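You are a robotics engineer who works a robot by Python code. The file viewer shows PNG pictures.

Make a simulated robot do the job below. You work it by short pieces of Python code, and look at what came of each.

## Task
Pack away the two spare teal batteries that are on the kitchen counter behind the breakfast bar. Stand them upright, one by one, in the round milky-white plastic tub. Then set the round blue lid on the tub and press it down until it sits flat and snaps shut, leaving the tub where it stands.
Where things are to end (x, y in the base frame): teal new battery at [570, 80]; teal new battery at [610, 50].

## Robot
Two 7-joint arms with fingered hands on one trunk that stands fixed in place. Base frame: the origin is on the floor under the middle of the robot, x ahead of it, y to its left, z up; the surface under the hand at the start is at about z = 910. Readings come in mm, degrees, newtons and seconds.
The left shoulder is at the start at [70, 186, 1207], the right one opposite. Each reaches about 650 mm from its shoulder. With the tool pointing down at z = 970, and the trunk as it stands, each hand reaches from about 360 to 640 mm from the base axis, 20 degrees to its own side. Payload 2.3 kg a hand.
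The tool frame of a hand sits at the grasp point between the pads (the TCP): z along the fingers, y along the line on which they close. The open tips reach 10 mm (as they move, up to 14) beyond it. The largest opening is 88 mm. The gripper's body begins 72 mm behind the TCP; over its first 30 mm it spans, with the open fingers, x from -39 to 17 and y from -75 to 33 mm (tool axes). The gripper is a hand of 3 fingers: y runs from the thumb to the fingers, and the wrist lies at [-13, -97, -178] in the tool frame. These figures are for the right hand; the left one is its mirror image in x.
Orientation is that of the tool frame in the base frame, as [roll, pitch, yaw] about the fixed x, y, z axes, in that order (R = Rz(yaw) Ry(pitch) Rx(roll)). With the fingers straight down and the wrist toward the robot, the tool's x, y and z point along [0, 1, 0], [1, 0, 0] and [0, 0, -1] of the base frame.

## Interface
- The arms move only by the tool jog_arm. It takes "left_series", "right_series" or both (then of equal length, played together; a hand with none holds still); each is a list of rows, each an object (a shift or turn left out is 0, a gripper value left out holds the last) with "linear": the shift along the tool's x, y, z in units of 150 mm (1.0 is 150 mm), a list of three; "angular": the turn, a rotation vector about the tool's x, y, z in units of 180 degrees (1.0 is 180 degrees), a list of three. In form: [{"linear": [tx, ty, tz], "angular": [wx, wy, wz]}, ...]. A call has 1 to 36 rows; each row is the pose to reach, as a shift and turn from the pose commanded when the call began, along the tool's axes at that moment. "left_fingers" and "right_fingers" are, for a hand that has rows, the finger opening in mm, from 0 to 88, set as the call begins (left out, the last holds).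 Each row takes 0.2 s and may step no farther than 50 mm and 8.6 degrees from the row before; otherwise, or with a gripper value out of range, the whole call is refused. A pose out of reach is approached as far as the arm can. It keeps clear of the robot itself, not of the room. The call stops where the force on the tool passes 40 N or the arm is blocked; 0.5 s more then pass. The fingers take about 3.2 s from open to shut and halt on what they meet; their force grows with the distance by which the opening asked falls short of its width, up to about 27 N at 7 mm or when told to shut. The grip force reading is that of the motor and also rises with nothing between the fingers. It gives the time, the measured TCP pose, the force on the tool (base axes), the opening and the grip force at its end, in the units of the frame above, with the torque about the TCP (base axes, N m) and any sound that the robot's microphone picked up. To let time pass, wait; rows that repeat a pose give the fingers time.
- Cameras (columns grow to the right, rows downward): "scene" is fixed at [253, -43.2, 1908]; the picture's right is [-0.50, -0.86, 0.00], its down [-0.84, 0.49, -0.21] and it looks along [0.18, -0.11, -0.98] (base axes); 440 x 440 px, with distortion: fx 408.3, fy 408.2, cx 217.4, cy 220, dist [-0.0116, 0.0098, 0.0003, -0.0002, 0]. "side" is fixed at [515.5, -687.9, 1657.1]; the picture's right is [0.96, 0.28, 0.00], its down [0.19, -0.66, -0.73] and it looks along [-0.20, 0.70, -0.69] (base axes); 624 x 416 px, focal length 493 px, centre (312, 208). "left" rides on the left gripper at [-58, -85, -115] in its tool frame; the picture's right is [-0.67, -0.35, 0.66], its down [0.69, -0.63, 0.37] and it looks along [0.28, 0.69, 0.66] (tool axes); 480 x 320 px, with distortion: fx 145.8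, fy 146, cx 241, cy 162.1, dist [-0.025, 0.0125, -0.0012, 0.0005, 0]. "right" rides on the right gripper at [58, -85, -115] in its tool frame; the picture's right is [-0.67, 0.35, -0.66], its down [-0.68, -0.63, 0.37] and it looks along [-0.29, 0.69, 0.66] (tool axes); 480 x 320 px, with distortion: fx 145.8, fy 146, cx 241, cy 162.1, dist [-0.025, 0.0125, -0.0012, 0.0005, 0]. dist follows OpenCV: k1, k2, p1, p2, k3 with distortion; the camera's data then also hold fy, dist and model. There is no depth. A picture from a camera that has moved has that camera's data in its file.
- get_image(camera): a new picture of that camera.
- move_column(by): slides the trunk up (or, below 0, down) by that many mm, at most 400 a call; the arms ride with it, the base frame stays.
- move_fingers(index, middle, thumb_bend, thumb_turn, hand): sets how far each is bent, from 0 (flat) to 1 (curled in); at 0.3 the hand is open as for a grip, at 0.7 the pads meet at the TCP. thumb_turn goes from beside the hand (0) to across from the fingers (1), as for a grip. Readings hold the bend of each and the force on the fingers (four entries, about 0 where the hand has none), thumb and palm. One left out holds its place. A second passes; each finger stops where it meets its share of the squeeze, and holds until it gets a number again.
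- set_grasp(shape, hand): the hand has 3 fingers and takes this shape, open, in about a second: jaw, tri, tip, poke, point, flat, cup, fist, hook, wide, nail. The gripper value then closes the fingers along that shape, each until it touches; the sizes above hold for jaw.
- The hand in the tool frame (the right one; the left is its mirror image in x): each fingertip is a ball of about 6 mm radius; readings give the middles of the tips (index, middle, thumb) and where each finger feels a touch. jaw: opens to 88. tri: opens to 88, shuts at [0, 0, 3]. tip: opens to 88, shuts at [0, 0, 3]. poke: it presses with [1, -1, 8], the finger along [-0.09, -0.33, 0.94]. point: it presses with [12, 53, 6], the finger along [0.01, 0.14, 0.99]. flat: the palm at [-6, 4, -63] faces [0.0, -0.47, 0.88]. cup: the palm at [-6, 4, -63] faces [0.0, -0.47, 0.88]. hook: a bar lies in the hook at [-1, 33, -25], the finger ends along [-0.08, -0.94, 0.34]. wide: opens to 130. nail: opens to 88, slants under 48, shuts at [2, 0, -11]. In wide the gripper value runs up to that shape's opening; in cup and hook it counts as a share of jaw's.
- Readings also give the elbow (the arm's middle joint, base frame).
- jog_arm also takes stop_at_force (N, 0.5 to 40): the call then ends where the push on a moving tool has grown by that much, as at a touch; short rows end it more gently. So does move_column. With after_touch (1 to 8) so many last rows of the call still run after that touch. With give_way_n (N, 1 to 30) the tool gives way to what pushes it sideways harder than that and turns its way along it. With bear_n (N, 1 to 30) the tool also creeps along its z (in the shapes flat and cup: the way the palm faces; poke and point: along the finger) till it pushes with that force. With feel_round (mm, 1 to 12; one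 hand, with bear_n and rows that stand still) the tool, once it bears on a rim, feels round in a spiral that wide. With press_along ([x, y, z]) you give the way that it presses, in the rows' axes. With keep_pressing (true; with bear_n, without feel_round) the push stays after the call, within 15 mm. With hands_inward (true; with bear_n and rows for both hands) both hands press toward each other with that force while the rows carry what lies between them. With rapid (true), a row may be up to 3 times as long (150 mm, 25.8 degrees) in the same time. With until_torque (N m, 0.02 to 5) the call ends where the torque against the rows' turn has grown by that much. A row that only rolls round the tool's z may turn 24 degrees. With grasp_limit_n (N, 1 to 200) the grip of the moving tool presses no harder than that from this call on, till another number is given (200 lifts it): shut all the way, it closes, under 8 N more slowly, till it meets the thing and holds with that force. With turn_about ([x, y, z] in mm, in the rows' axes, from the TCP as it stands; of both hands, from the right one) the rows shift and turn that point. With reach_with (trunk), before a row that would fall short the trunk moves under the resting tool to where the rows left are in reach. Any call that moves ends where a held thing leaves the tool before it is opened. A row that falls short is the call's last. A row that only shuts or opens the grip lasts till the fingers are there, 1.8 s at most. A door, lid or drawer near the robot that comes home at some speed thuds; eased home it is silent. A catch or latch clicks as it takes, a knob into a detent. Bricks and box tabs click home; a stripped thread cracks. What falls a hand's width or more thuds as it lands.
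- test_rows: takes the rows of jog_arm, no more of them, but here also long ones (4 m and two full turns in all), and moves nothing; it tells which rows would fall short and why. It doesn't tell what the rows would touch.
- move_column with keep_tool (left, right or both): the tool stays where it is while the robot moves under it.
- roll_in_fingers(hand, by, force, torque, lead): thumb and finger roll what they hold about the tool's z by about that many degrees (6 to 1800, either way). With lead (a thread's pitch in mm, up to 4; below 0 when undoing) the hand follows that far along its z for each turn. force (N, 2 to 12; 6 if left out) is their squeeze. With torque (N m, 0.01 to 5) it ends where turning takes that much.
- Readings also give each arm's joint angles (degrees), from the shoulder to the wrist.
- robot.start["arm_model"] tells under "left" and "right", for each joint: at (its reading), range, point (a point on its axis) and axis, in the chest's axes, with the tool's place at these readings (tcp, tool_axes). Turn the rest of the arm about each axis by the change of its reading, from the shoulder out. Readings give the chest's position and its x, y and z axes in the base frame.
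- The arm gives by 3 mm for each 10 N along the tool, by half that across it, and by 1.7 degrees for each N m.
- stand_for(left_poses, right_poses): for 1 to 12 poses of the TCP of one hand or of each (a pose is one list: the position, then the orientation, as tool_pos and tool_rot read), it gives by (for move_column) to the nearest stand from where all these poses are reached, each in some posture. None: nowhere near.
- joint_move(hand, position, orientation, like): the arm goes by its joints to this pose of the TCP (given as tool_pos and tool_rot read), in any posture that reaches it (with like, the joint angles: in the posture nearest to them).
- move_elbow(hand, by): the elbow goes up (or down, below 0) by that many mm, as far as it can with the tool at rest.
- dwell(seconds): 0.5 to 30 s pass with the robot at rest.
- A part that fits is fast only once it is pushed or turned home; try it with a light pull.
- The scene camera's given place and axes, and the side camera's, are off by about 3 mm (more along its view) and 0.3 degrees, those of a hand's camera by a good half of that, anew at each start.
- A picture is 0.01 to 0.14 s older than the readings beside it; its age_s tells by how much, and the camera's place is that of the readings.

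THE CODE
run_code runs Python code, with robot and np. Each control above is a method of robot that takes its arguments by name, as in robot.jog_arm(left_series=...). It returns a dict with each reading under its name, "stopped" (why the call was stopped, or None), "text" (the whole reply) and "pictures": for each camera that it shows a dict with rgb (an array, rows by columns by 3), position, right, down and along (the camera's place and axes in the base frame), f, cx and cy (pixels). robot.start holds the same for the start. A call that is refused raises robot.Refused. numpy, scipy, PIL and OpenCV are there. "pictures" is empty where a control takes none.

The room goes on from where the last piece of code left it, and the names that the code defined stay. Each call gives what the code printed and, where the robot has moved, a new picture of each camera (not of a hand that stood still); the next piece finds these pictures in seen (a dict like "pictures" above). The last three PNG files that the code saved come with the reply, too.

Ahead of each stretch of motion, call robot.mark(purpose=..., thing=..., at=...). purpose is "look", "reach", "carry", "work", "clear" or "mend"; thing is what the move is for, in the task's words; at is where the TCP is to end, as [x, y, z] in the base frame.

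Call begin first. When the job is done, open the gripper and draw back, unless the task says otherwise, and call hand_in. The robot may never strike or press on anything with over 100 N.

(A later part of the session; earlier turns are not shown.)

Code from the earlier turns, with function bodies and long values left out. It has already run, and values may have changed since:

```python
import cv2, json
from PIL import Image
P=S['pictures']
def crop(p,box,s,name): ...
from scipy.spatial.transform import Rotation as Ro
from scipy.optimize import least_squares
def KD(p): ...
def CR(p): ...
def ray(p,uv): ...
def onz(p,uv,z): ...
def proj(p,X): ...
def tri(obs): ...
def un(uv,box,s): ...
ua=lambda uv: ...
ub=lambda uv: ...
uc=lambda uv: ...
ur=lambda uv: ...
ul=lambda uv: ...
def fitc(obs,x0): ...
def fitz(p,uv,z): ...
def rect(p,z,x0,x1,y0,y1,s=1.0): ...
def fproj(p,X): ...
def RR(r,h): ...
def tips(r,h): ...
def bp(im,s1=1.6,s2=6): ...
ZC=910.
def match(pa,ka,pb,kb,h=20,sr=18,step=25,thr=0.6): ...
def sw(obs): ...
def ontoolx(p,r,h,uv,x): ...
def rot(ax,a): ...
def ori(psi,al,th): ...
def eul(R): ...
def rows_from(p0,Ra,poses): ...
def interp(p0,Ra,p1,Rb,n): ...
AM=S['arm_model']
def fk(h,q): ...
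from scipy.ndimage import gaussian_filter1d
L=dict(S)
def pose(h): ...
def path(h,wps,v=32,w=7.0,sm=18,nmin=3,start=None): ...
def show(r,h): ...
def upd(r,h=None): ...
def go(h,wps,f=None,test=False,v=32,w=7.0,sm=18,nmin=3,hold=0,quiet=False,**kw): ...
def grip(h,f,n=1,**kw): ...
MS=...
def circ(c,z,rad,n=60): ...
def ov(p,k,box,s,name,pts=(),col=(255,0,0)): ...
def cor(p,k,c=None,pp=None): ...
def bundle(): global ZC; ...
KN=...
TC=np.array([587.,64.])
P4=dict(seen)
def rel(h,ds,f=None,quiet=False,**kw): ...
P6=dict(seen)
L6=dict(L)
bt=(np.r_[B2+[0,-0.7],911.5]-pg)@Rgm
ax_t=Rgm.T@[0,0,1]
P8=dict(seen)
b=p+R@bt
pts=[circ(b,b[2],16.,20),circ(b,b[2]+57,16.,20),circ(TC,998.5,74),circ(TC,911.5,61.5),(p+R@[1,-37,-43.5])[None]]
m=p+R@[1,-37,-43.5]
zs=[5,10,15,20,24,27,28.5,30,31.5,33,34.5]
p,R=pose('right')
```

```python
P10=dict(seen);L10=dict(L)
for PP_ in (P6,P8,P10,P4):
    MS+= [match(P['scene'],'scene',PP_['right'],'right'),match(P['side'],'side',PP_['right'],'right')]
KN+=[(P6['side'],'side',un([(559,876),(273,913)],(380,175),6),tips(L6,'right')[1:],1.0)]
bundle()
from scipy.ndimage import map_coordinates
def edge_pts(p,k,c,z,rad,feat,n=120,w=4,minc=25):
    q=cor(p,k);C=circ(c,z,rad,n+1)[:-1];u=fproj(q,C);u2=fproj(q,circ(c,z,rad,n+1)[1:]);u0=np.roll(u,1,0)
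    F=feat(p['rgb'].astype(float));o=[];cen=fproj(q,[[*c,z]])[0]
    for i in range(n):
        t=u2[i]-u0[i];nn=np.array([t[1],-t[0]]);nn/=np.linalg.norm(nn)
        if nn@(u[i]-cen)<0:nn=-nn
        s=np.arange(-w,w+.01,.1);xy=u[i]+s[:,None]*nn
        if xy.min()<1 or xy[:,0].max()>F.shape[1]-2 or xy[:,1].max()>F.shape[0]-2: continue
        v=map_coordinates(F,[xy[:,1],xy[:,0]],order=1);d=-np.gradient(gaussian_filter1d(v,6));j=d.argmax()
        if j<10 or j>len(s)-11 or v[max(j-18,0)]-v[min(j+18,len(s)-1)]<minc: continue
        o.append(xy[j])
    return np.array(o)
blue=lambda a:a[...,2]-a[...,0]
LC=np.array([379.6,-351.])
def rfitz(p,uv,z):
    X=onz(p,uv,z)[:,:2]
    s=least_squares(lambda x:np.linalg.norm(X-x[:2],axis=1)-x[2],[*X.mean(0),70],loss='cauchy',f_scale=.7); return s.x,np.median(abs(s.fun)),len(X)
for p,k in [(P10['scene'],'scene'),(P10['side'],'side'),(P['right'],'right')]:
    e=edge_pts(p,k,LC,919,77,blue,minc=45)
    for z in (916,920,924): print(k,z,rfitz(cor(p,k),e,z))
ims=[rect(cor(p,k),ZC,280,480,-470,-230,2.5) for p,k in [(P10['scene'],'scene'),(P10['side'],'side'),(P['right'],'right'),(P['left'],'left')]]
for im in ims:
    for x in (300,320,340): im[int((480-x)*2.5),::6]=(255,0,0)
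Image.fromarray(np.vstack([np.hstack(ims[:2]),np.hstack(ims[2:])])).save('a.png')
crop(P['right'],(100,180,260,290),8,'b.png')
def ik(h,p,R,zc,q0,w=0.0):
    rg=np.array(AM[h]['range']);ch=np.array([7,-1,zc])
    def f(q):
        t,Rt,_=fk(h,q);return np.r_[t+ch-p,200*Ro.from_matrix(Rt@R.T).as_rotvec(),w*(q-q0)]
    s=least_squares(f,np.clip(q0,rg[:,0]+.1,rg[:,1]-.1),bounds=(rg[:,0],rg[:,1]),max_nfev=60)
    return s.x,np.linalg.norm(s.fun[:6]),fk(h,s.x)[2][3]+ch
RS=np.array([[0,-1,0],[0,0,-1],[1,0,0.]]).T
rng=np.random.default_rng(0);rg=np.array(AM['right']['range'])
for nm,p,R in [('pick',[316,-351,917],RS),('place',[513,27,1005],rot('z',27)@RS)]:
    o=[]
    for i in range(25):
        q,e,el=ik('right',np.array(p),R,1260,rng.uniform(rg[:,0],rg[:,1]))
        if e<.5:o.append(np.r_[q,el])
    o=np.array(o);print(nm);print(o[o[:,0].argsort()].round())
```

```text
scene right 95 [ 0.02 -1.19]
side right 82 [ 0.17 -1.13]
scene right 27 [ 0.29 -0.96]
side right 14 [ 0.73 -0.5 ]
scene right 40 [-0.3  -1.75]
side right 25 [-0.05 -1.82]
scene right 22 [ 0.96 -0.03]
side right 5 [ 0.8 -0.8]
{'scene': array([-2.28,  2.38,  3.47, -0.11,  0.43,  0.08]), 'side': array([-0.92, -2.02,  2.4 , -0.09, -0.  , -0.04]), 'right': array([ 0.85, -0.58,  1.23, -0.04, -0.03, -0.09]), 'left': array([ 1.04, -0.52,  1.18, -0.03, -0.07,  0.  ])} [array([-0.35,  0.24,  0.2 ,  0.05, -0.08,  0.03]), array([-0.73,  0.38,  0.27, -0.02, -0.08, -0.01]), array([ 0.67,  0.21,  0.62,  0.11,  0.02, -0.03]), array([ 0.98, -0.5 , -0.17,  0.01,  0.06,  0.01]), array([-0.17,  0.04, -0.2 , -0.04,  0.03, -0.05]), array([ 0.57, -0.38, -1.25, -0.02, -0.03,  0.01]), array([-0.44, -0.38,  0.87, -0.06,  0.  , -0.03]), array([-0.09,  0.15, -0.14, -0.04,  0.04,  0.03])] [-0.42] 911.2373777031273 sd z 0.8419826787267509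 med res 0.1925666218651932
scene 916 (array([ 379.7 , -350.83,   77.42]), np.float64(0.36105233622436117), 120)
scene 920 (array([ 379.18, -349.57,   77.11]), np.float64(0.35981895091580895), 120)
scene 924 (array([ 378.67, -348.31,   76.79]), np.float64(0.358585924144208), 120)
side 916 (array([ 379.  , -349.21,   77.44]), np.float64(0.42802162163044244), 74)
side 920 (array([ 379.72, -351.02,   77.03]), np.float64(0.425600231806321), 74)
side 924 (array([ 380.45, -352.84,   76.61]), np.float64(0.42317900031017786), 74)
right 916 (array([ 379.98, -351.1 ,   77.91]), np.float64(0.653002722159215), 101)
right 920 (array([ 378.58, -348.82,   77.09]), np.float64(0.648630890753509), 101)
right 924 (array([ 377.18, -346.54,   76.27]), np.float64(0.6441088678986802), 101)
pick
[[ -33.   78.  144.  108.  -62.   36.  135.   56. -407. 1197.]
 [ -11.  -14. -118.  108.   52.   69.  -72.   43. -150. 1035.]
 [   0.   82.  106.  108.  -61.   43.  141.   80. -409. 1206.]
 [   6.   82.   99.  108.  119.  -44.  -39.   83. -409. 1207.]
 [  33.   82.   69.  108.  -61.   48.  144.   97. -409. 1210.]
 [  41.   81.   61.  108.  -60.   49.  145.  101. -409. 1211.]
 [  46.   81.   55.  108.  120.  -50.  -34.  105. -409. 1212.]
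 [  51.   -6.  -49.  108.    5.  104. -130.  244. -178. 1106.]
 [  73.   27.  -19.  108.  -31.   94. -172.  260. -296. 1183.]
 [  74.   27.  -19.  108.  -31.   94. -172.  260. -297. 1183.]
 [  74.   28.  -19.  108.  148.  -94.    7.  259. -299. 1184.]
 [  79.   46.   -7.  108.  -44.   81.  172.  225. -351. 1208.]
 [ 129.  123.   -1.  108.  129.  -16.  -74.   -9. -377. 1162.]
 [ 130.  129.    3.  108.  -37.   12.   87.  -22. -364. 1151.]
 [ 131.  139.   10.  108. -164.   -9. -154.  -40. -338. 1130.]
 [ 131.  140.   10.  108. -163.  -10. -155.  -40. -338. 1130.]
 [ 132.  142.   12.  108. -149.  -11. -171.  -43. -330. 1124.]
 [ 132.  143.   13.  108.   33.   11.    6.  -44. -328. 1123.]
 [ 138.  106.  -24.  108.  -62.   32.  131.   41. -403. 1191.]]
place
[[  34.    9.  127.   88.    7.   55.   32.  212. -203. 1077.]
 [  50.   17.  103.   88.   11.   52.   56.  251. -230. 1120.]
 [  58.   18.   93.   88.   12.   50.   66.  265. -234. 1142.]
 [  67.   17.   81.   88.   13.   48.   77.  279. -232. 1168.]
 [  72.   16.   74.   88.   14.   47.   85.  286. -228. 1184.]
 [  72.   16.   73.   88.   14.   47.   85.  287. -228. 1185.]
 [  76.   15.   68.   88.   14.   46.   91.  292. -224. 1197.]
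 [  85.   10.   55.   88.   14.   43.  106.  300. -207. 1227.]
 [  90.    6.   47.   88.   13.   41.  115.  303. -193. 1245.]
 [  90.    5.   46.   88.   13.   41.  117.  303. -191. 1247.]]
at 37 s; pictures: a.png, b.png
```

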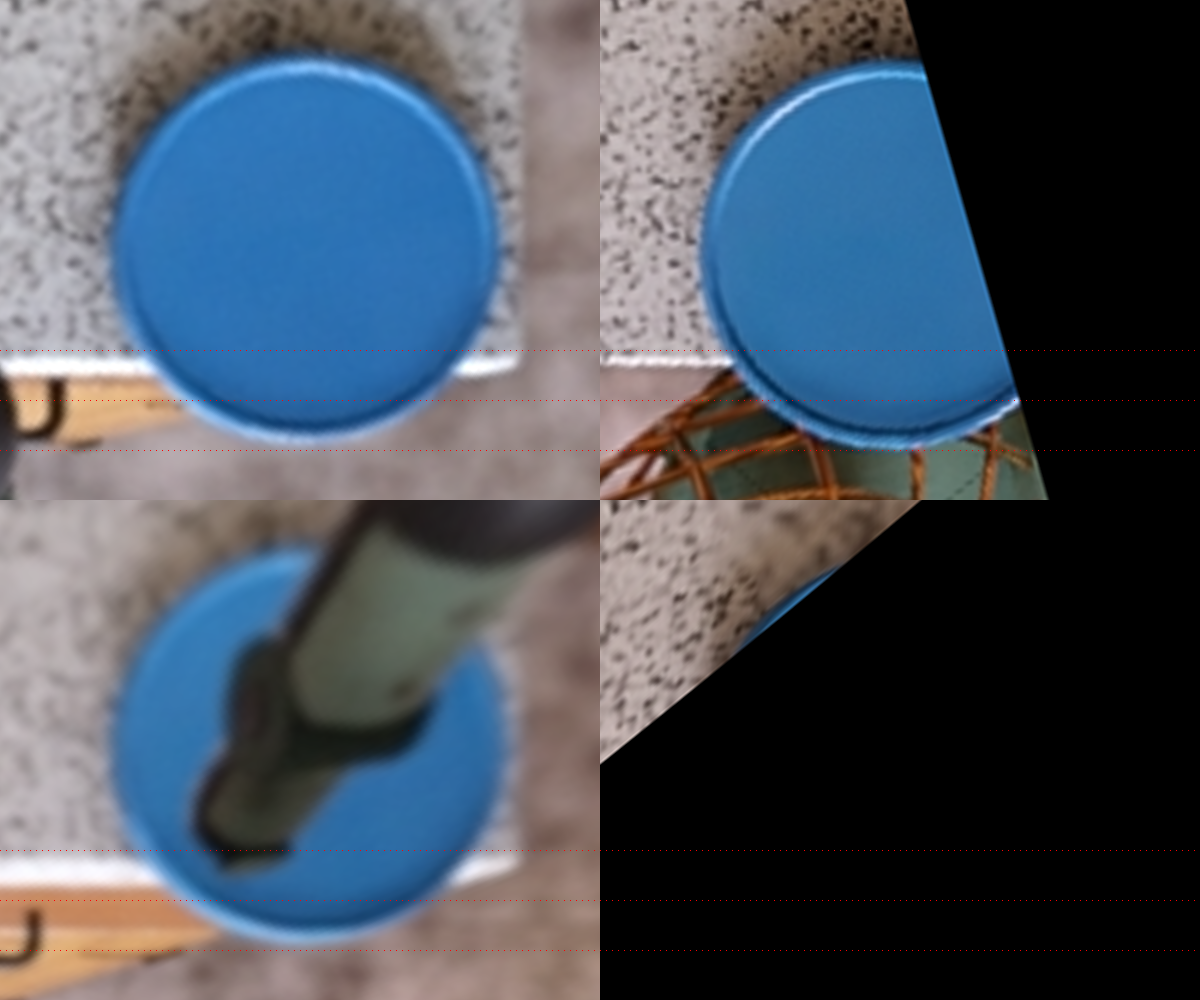

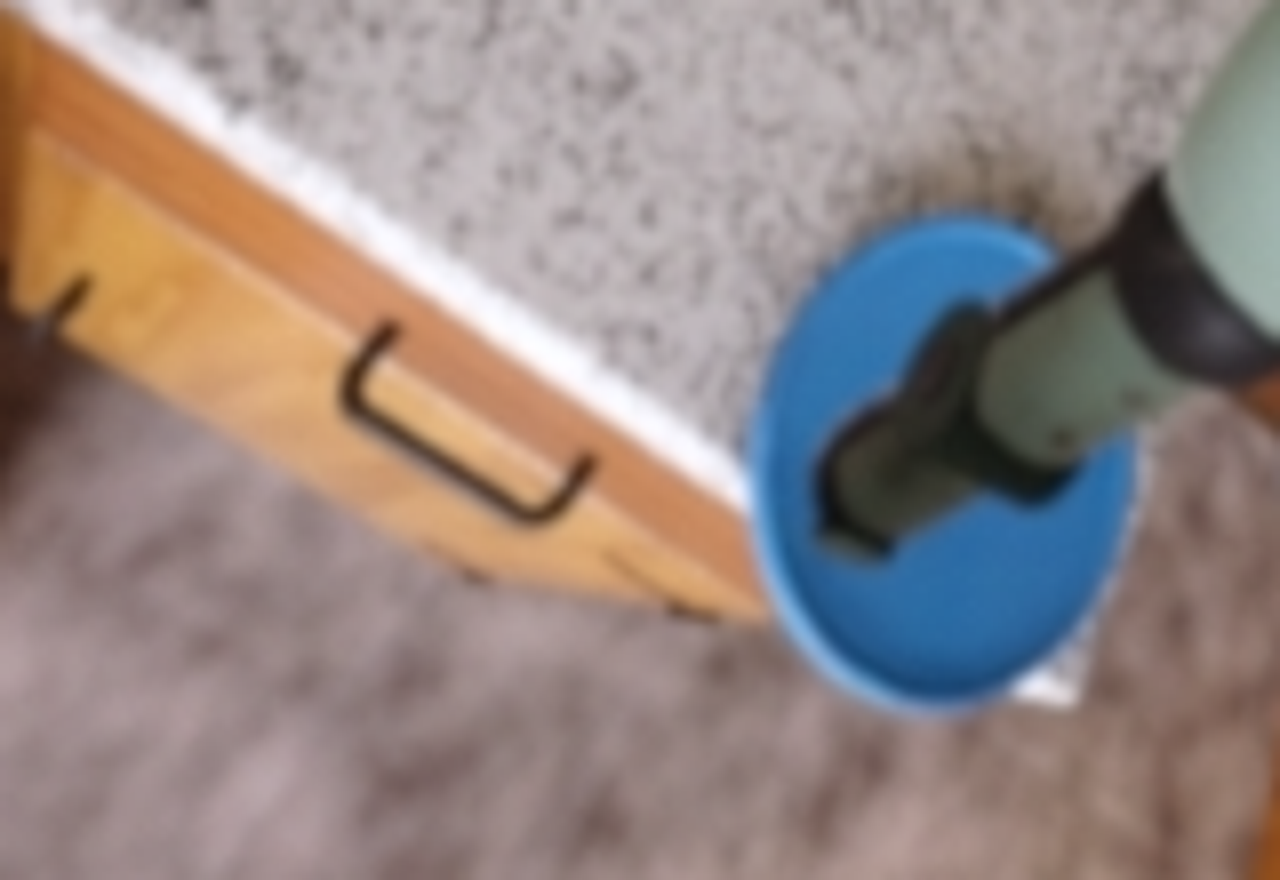

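```python
LC=np.array([379.4,-350.3])
q0=np.array(L['right_joint angles'])
HP=np.array([[0,55,5],[0,-50,5],[-20,60,-32],[-39,33,-72],[17,33,-72],[58,-85,-115],[-13,-97,-178]])
for zc,pre in [(1240,[268,-350,925]),(1240,[262,-350,950])]:
    q1,e,el=ik('right',np.array(pre),RS,zc,np.array([45,70,60,112,-55,50,140.]),w=0.02);print(q1,e,el)
    for t in np.linspace(0,1,15):
        p,R,pp=fk('right',q0+(q1-q0)*t);p=p+[7,-1,zc];H=p+HP@R.T
        print(round(t,2),p.round(),'low',H[H[:,2].argmin()].round(),'elbow',(pp[3]+[7,-1,zc]).round(),'cam',H[5].round())
```

```text
[ 39.68  90.57  54.74 118.16 -67.86  53.85 144.92] 0.005171973646354615 [  73.9  -414.94 1219.09]
0.0 [ 566.   71. 1169.] low [ 526.   47. 1151.] elbow [ 289. -148. 1309.] cam [ 440.   62. 1258.]
0.07 [ 571.   53. 1133.] low [ 526.   36. 1116.] elbow [ 298. -175. 1291.] cam [ 455.   39. 1234.]
0.14 [ 570.   33. 1098.] low [ 522.   24. 1084.] elbow [ 301. -203. 1271.] cam [ 465.   12. 1209.]
0.21 [ 564.   11. 1063.] low [ 514.   10. 1055.] elbow [ 299. -230. 1250.] cam [ 471.  -18. 1183.]
0.29 [ 553.  -13. 1031.] low [ 608.  -13. 1025.] elbow [ 292. -256. 1230.] cam [ 472.  -52. 1157.]
0.36 [ 538.  -39. 1002.] low [592. -45. 988.] elbow [ 281. -282. 1211.] cam [ 468.  -89. 1130.]
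0.43 [519. -68. 976.] low [ 561. -119.  952.] elbow [ 265. -306. 1195.] cam [ 457. -128. 1103.]
0.5 [497. -98. 954.] low [ 526. -151.  916.] elbow [ 245. -328. 1183.] cam [ 440. -170. 1078.]
0.57 [ 472. -131.  936.] low [ 487. -180.  887.] elbow [ 222. -348. 1174.] cam [ 415. -212. 1054.]
0.64 [ 444. -165.  921.] low [ 444. -208.  865.] elbow [ 197. -367. 1169.] cam [ 384. -254. 1033.]
0.71 [ 413. -202.  912.] low [ 400. -235.  850.] elbow [ 171. -382. 1170.] cam [ 346. -293. 1016.]
0.79 [ 380. -239.  907.] low [ 356. -260.  843.] elbow [ 144. -395. 1175.] cam [ 303. -330. 1005.]
0.86 [ 344. -277.  907.] low [ 313. -284.  843.] elbow [ 119. -405. 1185.] cam [ 255. -362. 1000.]
0.93 [ 307. -314.  913.] low [ 273. -307.  851.] elbow [  95. -411. 1200.] cam [ 204. -388. 1001.]
1.0 [ 268. -350.  925.] low [ 236. -330.  865.] elbow [  74. -415. 1219.] cam [ 153. -408. 1010.]
[ 39.44  98.15  56.77 124.66 -69.34  50.44 142.94] 0.0067692007833086544 [  55.27 -415.16 1242.55]
0.0 [ 566.   71. 1169.] low [ 526.   47. 1151.] elbow [ 289. -148. 1309.] cam [ 440.   62. 1258.]
0.07 [ 570.   50. 1132.] low [ 526.   33. 1116.] elbow [ 298. -178. 1291.] cam [ 455.   37. 1234.]
0.14 [ 569.   28. 1096.] low [ 521.   18. 1083.] elbow [ 300. -207. 1270.] cam [ 465.    8. 1209.]
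0.21 [ 561.    3. 1061.] low [ 512.    2. 1054.] elbow [ 298. -236. 1250.] cam [ 470.  -25. 1182.]
0.29 [ 549.  -22. 1029.] low [ 604.  -22. 1022.] elbow [ 289. -264. 1230.] cam [ 470.  -60. 1156.]
0.36 [ 532.  -49. 1000.] low [585. -55. 986.] elbow [ 276. -291. 1212.] cam [ 463.  -98. 1130.]
0.43 [511. -78. 976.] low [ 553. -130.  951.] elbow [ 258. -316. 1197.] cam [ 451. -139. 1104.]
0.5 [ 487. -109.  955.] low [ 516. -162.  917.] elbow [ 236. -340. 1185.] cam [ 432. -180. 1080.]
0.57 [ 460. -141.  939.] low [ 475. -191.  891.] elbow [ 210. -360. 1178.] cam [ 406. -222. 1059.]
0.64 [ 431. -175.  928.] low [ 431. -218.  872.] elbow [ 183. -378. 1176.] cam [ 374. -263. 1041.]
0.71 [ 400. -210.  922.] low [ 387. -243.  860.] elbow [ 155. -392. 1179.] cam [ 335. -302. 1027.]
0.79 [ 367. -246.  920.] low [ 343. -267.  857.] elbow [ 127. -404. 1188.] cam [ 292. -337. 1020.]
0.86 [ 333. -282.  925.] low [ 302. -289.  861.] elbow [ 100. -411. 1202.] cam [ 244. -367. 1018.]
0.93 [ 297. -317.  934.] low [ 264. -310.  872.] elbow [  76. -415. 1220.] cam [ 195. -391. 1023.]
1.0 [ 262. -350.  950.] low [ 230. -330.  890.] elbow [  55. -415. 1243.] cam [ 147. -408. 1035.]
at 37 s; pictures: none, as the robot has not moved
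```

```python
HP=np.array([[0,36,5],[0,-37,5],[-20,54,-30],[-39,33,-72],[17,33,-72],[58,-85,-115],[-13,-97,-178]])
for zc,pre in [(1265,[300,-330,1010])]:
    q1,e,el=ik('right',np.array(pre),RS,zc,np.array([60,80,60,122,-55,50,130.]),w=0.02);print(q1,e,el)
    for t in np.linspace(0,1,15):
        p,R,pp=fk('right',q0+(q1-q0)*t);p=p+[7,-1,zc];H=p+HP@R.T
        print(round(t,2),p.round(),'low',H[H[:,2].argmin()].round(),'elbow',(pp[3]+[7,-1,zc]).round(),'cam',H[5].round())
print(eul(RS))
q=q1
for p,a in [([275,-350,920],0),([316,-350,918],0),([316,-340,980],0),([360,-260,1030],8),([420,-150,1030],15),([500,20,1030],27),([500,20,1000],27)]:
    q,e,el=ik('right',np.array(p),rot('z',a)@RS,1265,q,w=0.02);print(p,q.round(),round(e,1),el.round())
```

```text
[ 52.08 103.7   59.61 135.08 -50.05  40.99 124.09] 0.008437708550164227 [  38.81 -412.92 1277.43]
0.0 [ 566.   71. 1194.] low [ 536.   53. 1180.] elbow [ 289. -148. 1334.] cam [ 440.   62. 1283.]
0.07 [ 567.   51. 1162.] low [ 534.   38. 1149.] elbow [ 297. -179. 1319.] cam [ 452.   36. 1264.]
0.14 [ 563.   29. 1132.] low [ 528.   22. 1122.] elbow [ 299. -210. 1303.] cam [ 460.    7. 1245.]
0.21 [ 555.    6. 1105.] low [ 518.    5. 1098.] elbow [ 296. -241. 1285.] cam [ 465.  -26. 1226.]
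0.29 [ 543.  -18. 1080.] low [ 579.  -15. 1074.] elbow [ 287. -270. 1269.] cam [ 465.  -60. 1206.]
0.36 [ 528.  -44. 1058.] low [ 576.  -86. 1048.] elbow [ 274. -298. 1253.] cam [ 460.  -97. 1186.]
0.43 [ 511.  -71. 1040.] low [ 550. -118. 1017.] elbow [ 256. -324. 1240.] cam [ 451. -136. 1166.]
0.5 [ 492. -100. 1025.] low [ 520. -147.  990.] elbow [ 233. -347. 1230.] cam [ 436. -176. 1147.]
0.57 [ 471. -131. 1013.] low [ 486. -176.  968.] elbow [ 208. -368. 1224.] cam [ 415. -216. 1130.]
0.64 [ 448. -164. 1005.] low [ 449. -202.  952.] elbow [ 180. -385. 1221.] cam [ 389. -255. 1114.]
0.71 [ 423. -197.  999.] low [ 412. -227.  942.] elbow [ 150. -399. 1224.] cam [ 356. -292. 1101.]
0.79 [ 396. -232.  996.] low [ 375. -250.  937.] elbow [ 121. -408. 1231.] cam [ 318. -325. 1092.]
0.86 [ 366. -266.  997.] low [ 338. -271.  939.] elbow [  91. -414. 1242.] cam [ 276. -352. 1087.]
0.93 [ 334. -299. 1001.] low [ 303. -291.  945.] elbow [  64. -416. 1258.] cam [ 231. -374. 1088.]
1.0 [ 300. -330. 1010.] low [ 270. -310.  956.] elbow [  39. -413. 1277.] cam [ 185. -388. 1095.]
[-90.   0. -90.]
[275, -350, 920] [ 39.  82.  53. 110. -66.  57. 148.] 0.0 [  95. -410. 1217.]
[316, -350, 918] [ 44.  80.  57. 107. -60.  50. 146.] 0.0 [ 106. -408. 1213.]
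[316, -340, 980] [ 47.  95.  63. 125. -52.  43. 131.] 0.0 [  67. -416. 1257.]
[360, -260, 1030] [ 55.  91.  73. 140. -21.  44.  99.] 0.0 [  84. -415. 1250.]
[420, -150, 1030] [ 63.  61.  76. 132.  -3.  59.  89.] 0.0 [ 189. -375. 1202.]
[500, 20, 1030] [70. 21. 80. 97. 15. 53. 79.] 0.0 [ 281. -246. 1187.]
[500, 20, 1000] [66. 19. 79. 92. 10. 49. 81.] 0.0 [ 276. -240. 1169.]
at 37 s; pictures: none, as the robot has not moved
```

```python
robot.mark(purpose='reach',thing='round blue lid',at=[315.,-350.,918.])
upd(robot.move_column(by=160));print(L['right_tool_pos'],L['chest position'],L['stopped'])
pre=np.array([290,-338,1018.])
q1,e,el=ik('right',pre,RS,L['chest position'][2],np.array([60,80,60,122,-55,50,130.]),w=0.02);print(q1,e,el)
r=upd(robot.joint_move(hand='right',position=[float(x) for x in pre],orientation=[-90,0,-90],like=[float(x) for x in q1]),'right')
```

```text
[567.6, 72.8, 1195.8] [6.7, 1.8, 1271.4] None
[ 51.03 106.51  58.95 134.53 -55.25  39.37 128.24] 0.00761744384906656 [  30.16 -410.89 1291.31]
t 43.6 stopped None
   right_tool_pos [290.0, -341.3, 1017.5]
   right_tool_rot [-90.1, 0.2, -90.2]
   right_force [0.1, 0.2, 0.8]
   right_wrist_torque [0.05, 0.0, 0.0]
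   right_grip_width 46.5
   right_grip_force 0.0
   right_shape jaw
   right_bend [0.49, 0.49, 0.49, 1.0]
   right_finger forces [0.1, 0.0, 0.2, 0.1, 0.1, 0.0]
   right_fingertips [[5.0, 29.5, 4.4], [-8.8, 29.1, 3.2], [0.4, -30.6, 2.6]]
   right_joint angles [56.2, 108.1, 55.4, 134.6, -54.6, 37.3, 126.7]
   right_elbow [17.5, -408.9, 1291.8]
   chest position [2.3, -2.4, 1270.9]
at 44 s; pictures: scene, right, left, side
```

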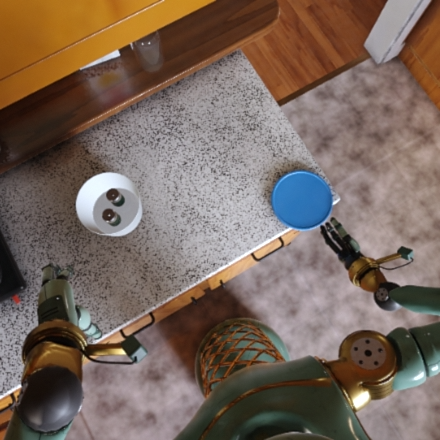

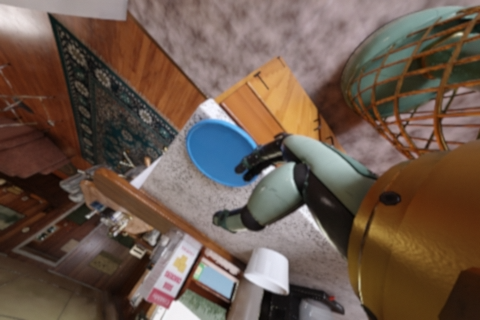

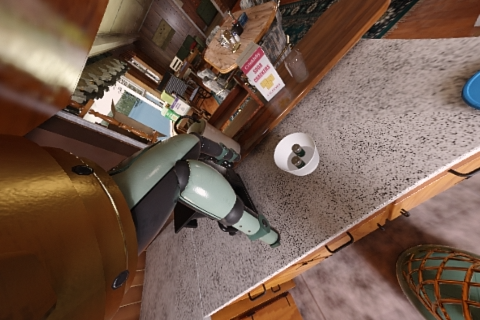

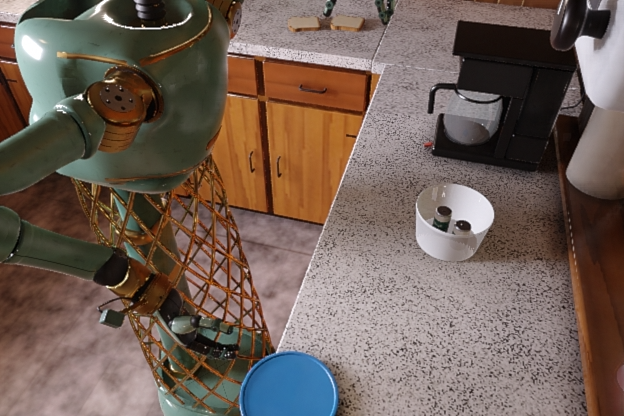

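```python
P11=dict(seen);L11=dict(L)
r=go('right',[(np.array([280,-351,919.]),RS)],f=36,v=28)
```

```text
t 46.0 stopped None
   right_tool_pos [280.7, -348.5, 917.6]
   right_tool_rot [-89.8, -0.1, -89.9]
   right_force [-0.7, 0.2, 0.4]
   right_wrist_torque [0.0, 0.03, 0.0]
   right_grip_width 36.2
   right_grip_force 0.0
   right_shape jaw
   right_bend [0.53, 0.53, 0.53, 1.0]
   right_finger forces [0.0, 0.0, 0.1, 0.0, 0.0, 0.1]
   right_fingertips [[4.6, 24.3, 4.1], [-9.2, 24.0, 2.8], [-0.1, -25.1, 2.9]]
   right_joint angles [51.0, 76.8, 38.9, 107.8, -63.3, 61.2, 150.1]
   right_elbow [109.2, -406.9, 1215.2]
   chest position [2.7, -2.3, 1270.9]
at 46 s; pictures: scene, right, side
```

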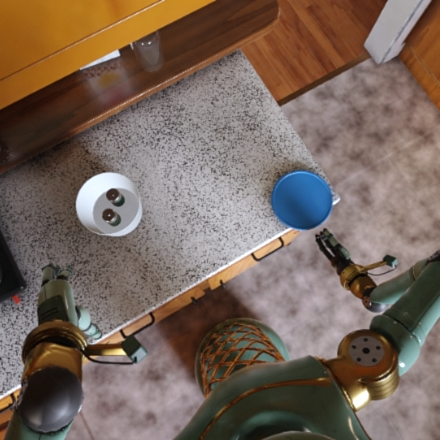

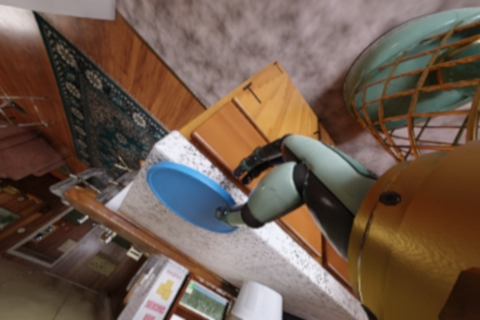

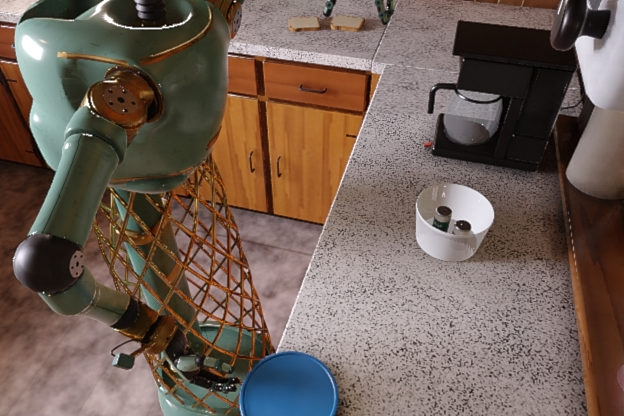

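```python
P12=dict(seen);L12=dict(L)
def vview(p,k,at,fov,name,pts=(),size=(1300,700)):
    q=cor(p,k);a=np.array(at,float)-q['position'];a/=np.linalg.norm(a);rt=np.cross(a,[0,0,1]);rt/=np.linalg.norm(rt);dn=np.cross(a,rt)
    f=size[0]/2/np.tan(np.radians(fov/2));v=dict(position=q['position'],right=rt,down=dn,along=a,f=f,cx=size[0]/2,cy=size[1]/2)
    U,V=np.meshgrid(np.arange(size[0]),np.arange(size[1]))
    d=np.c_[(U.ravel()-v['cx'])/f,(V.ravel()-v['cy'])/f,np.ones(U.size)]@CR(v)
    uv=fproj(q,q['position']+100*d).reshape(*U.shape,2).astype(np.float32)
    im=cv2.remap(p['rgb'],uv[...,0],uv[...,1],cv2.INTER_CUBIC)
    cols=[(255,0,0),(255,255,0),(0,255,0),(255,0,255),(0,0,0)]
    for i,X in enumerate(pts):
        for u in fproj(v,X): cv2.circle(im,(int(round(u[0])),int(round(u[1]))),1 if len(X)>5 else 3,cols[i%5],-1)
    if name: Image.fromarray(im).save(name)
    v['rgb']=im;return v
pts=[circ(LC,911.2,77,90),circ(LC,921,77,90),tips(L,'right'),np.array([[334.5,y,911.2] for y in range(-440,-200,5)])]
v=vview(P12['right'],'right',[350,-355,915],55,'a.png',pts)
v=vview(P12['right'],'right',[350,-355,915],55,'b.png')
ov(P12['side'],'side',(150,330,350,416),7,'c.png',pts);
```

```text
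at 46 s; pictures: a.png, b.png, c.png
```

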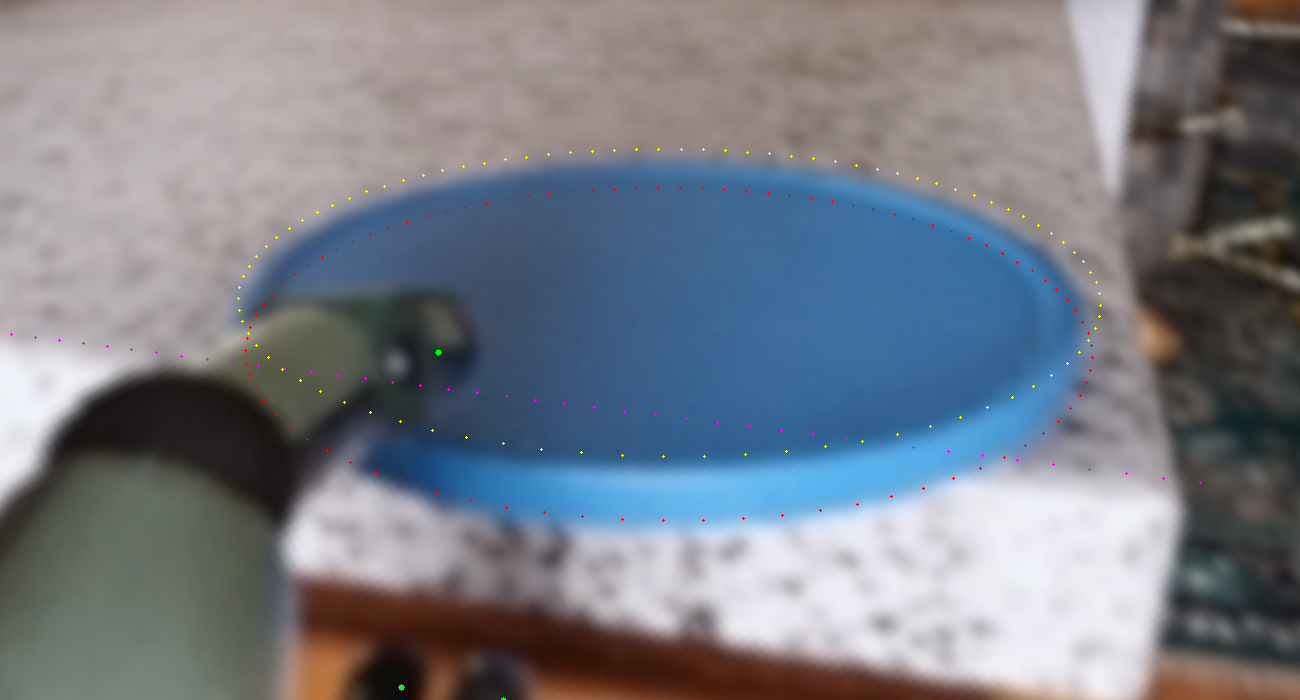

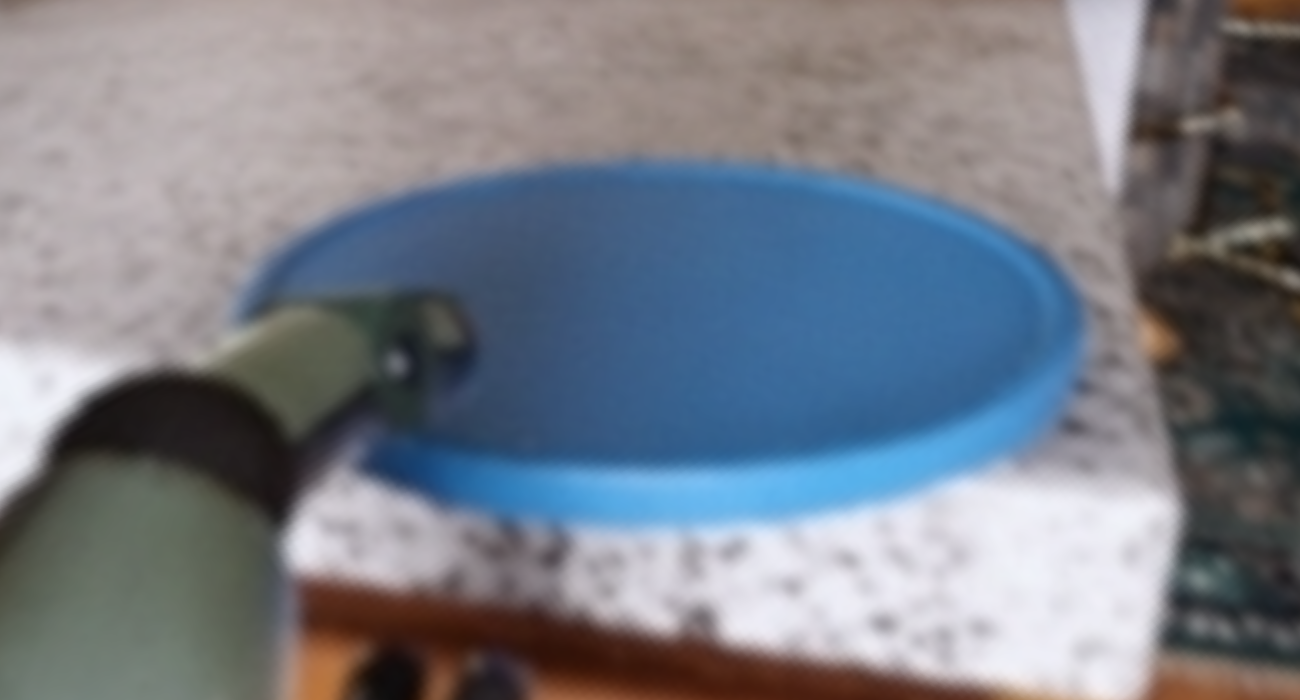

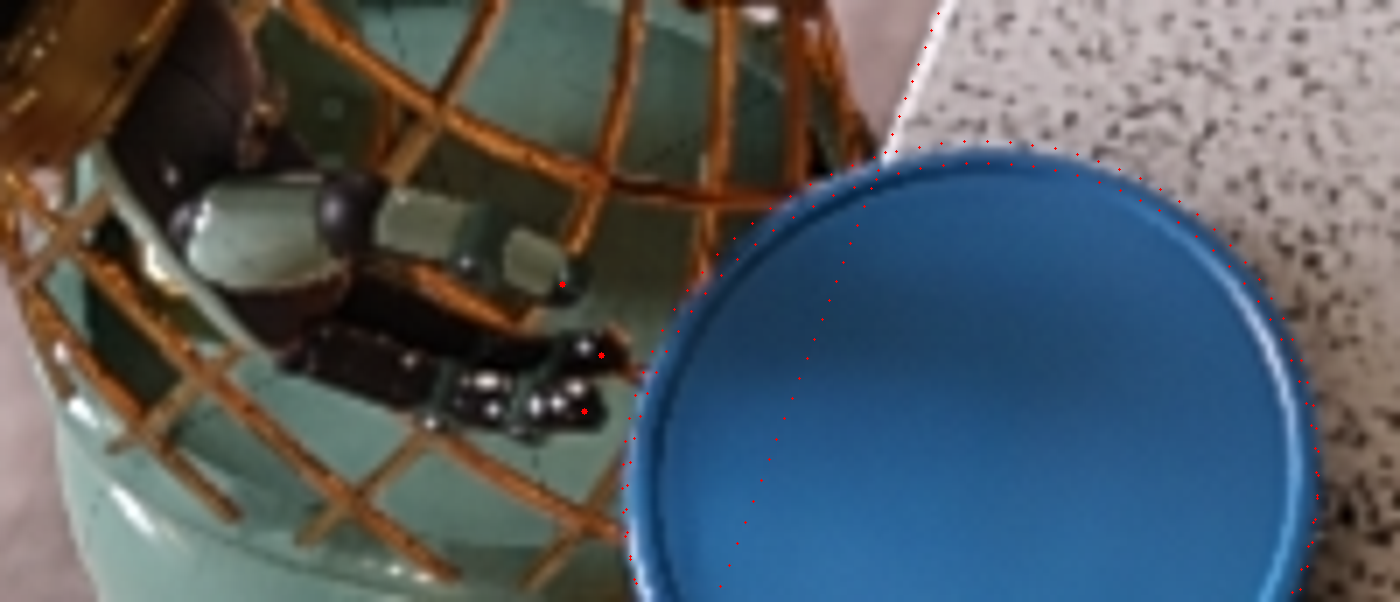

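```python
r=go('right',[(np.array([314.2,-351.0,916.3]),RS)],v=18)
print(tips(L,'right'))
r=grip('right',0,1,grasp_limit_n=18)
print(tips(L,'right'))
```

```text
t 47.1 stopped None
   right_tool_pos [315.2, -351.4, 918.1]
   right_tool_rot [-89.7, -0.1, -89.7]
   right_force [-0.1, 0.6, -0.1]
   right_wrist_torque [-0.01, 0.0, -0.01]
   right_grip_width 36.2
   right_grip_force 0.1
   right_shape jaw
   right_bend [0.53, 0.53, 0.53, 1.0]
   right_finger forces [0.0, 0.0, 0.0, 0.1, 0.1, 0.1]
   right_fingertips [[4.6, 24.3, 4.1], [-9.2, 24.0, 2.8], [-0.1, -25.1, 2.9]]
   right_joint angles [55.9, 75.3, 40.8, 105.2, -59.3, 54.9, 149.3]
   right_elbow [120.4, -402.1, 1218.3]
   chest position [3.5, -1.9, 1271.4]
[[ 319.45 -356.02  893.83]
 [ 318.08 -342.23  894.1 ]
 [ 317.97 -351.24  943.21]]
t 49.2 stopped None
   right_tool_pos [314.9, -351.2, 918.3]
   right_tool_rot [-89.7, 0.0, -89.9]
   right_force [-0.3, -0.3, 0.4]
   right_mean force [0.29, 0.12, 0.27]
   right_wrist_torque [0.06, -0.09, -0.03]
   right_grip_width 0.0
   right_grip_force 17.9
   right_shape jaw
   right_bend [0.71, 0.71, 0.69, 1.0]
   right_finger forces [12.6, 3.2, 0.1, 0.0, 16.5, 0.0]
   right_fingertips [[5.4, 3.1, 3.0], [-8.8, 3.4, 1.8], [0.3, -8.5, 2.3]]
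   right_touch [[6.5, -0.8, 2.4], [-8.9, -0.5, 1.5], [-0.4, -3.9, 1.8]]
   right_joint angles [55.8, 75.3, 40.8, 105.2, -59.4, 55.0, 149.6]
   right_elbow [120.4, -402.1, 1218.3]
   chest position [3.2, -1.7, 1271.4]
[[ 317.93 -356.59  915.22]
 [ 316.7  -342.4   914.91]
 [ 317.16 -351.5   926.81]]
at 49 s; pictures: scene, right, side
```

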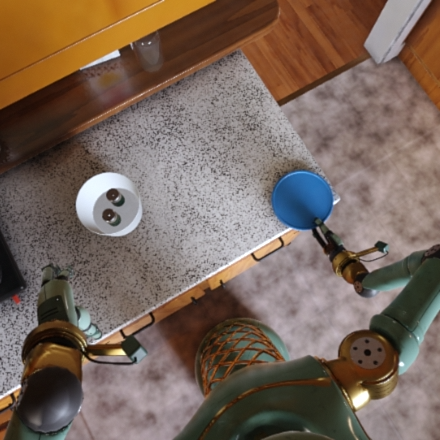

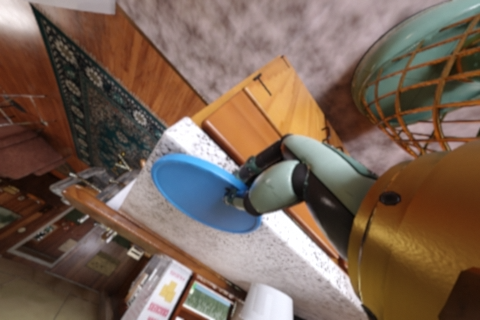

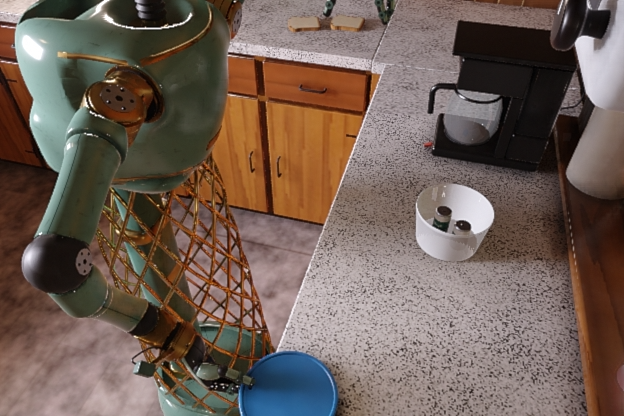

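```python
P13=dict(seen);L13=dict(L)
pts=[circ(LC,911.2,77,90),circ(LC,919,76,90),tips(L,'right')]
v=vview(P13['right'],'right',[355,-350,915],65,'a.png',pts,size=(1300,850))
ov(P13['side'],'side',(170,330,350,416),7,'b.png',pts);
ov(P13['scene'],'scene',(260,160,360,260),8,'c.png',pts);
```

```text
at 49 s; pictures: a.png, b.png, c.png
```

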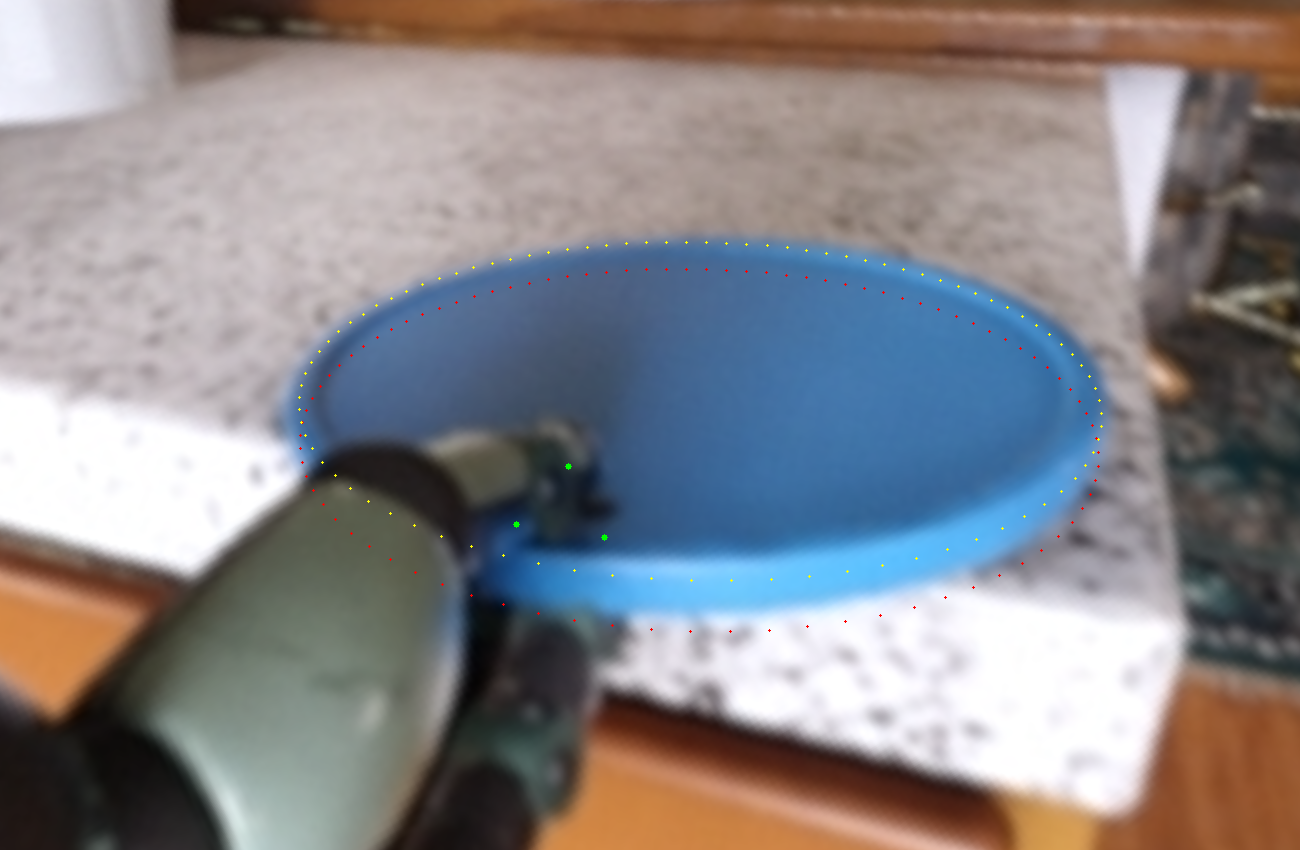

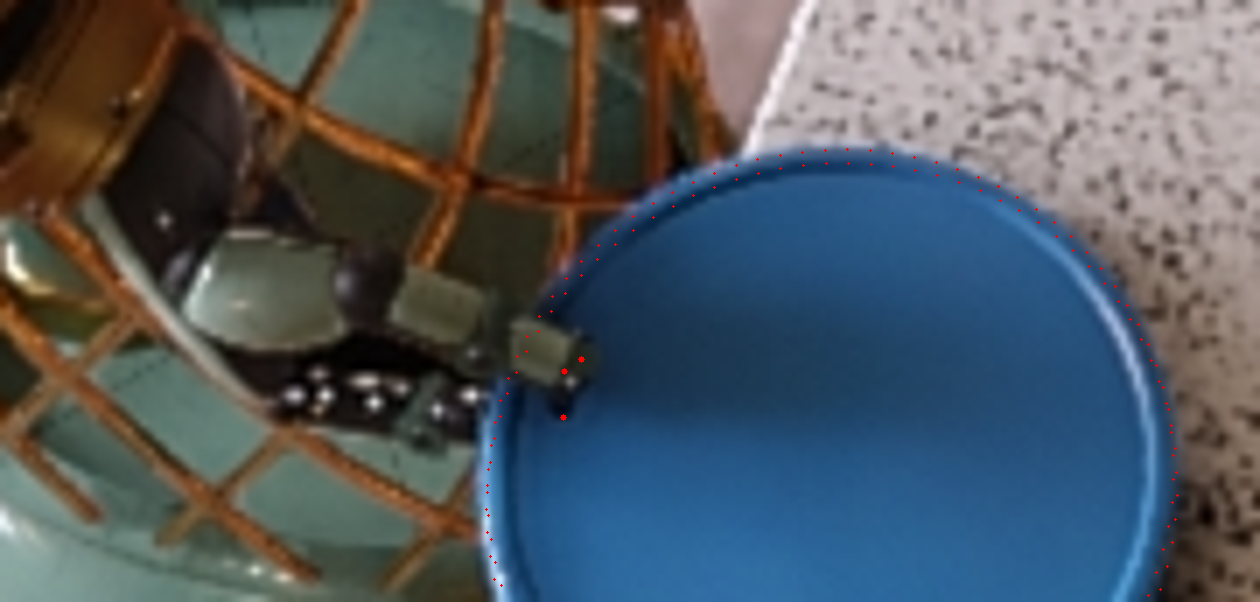

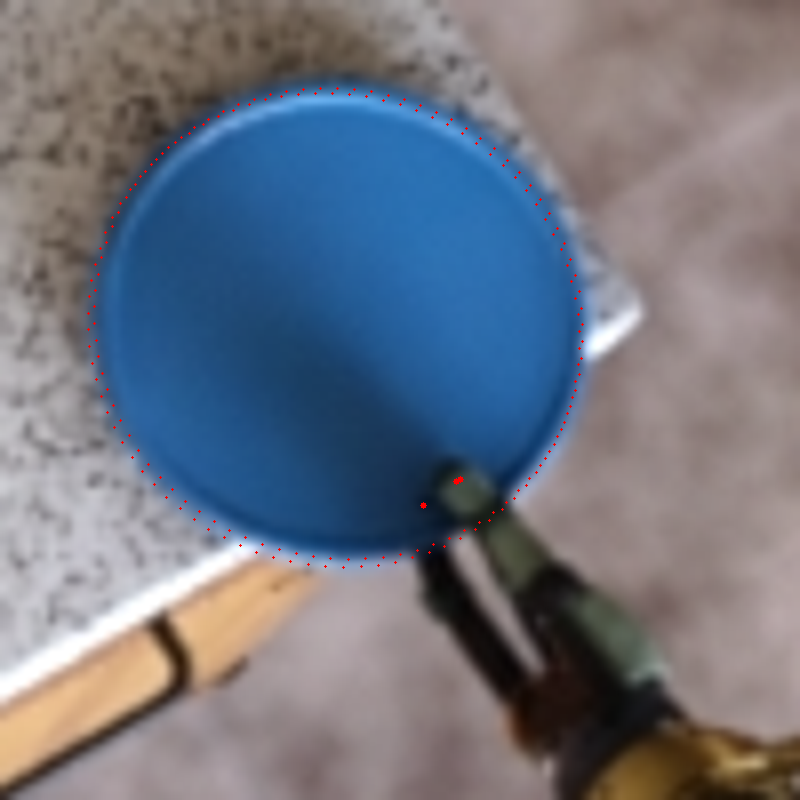

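```python
robot.mark(purpose='carry',thing='round blue lid',at=[512.,26.,1003.])
r=go('right',[(np.array([314,-349,1005.]),RS),(np.array([365,-255,1030.]),rot('z',8)@RS),(np.array([432,-130,1032.]),rot('z',16)@RS)],v=28,sm=16)
```

```text
t 52.8 stopped None
   right_tool_pos [430.4, -129.1, 1031.8]
   right_tool_rot [-90.6, 0.3, -74.2]
   right_force [0.6, -0.6, 0.1]
   right_wrist_torque [-0.01, -0.01, -0.01]
   right_grip_width 0.0
   right_grip_force 18.4
   right_shape jaw
   right_bend [0.71, 0.71, 0.69, 1.0]
   right_finger forces [12.2, 4.2, 0.1, 0.0, 16.4, 0.0]
   right_fingertips [[4.5, 1.5, 2.6], [-9.6, 4.2, 3.1], [0.3, -8.5, 2.3]]
   right_touch [[3.9, -0.4, 2.9], [-10.5, -0.3, 2.3], [0.5, -3.8, 2.2]]
   right_joint angles [72.1, 53.1, 67.5, 128.9, -0.9, 60.7, 94.2]
   right_elbow [213.0, -355.0, 1216.2]
   chest position [4.3, -1.1, 1271.1]
at 53 s; pictures: scene, right, side
```

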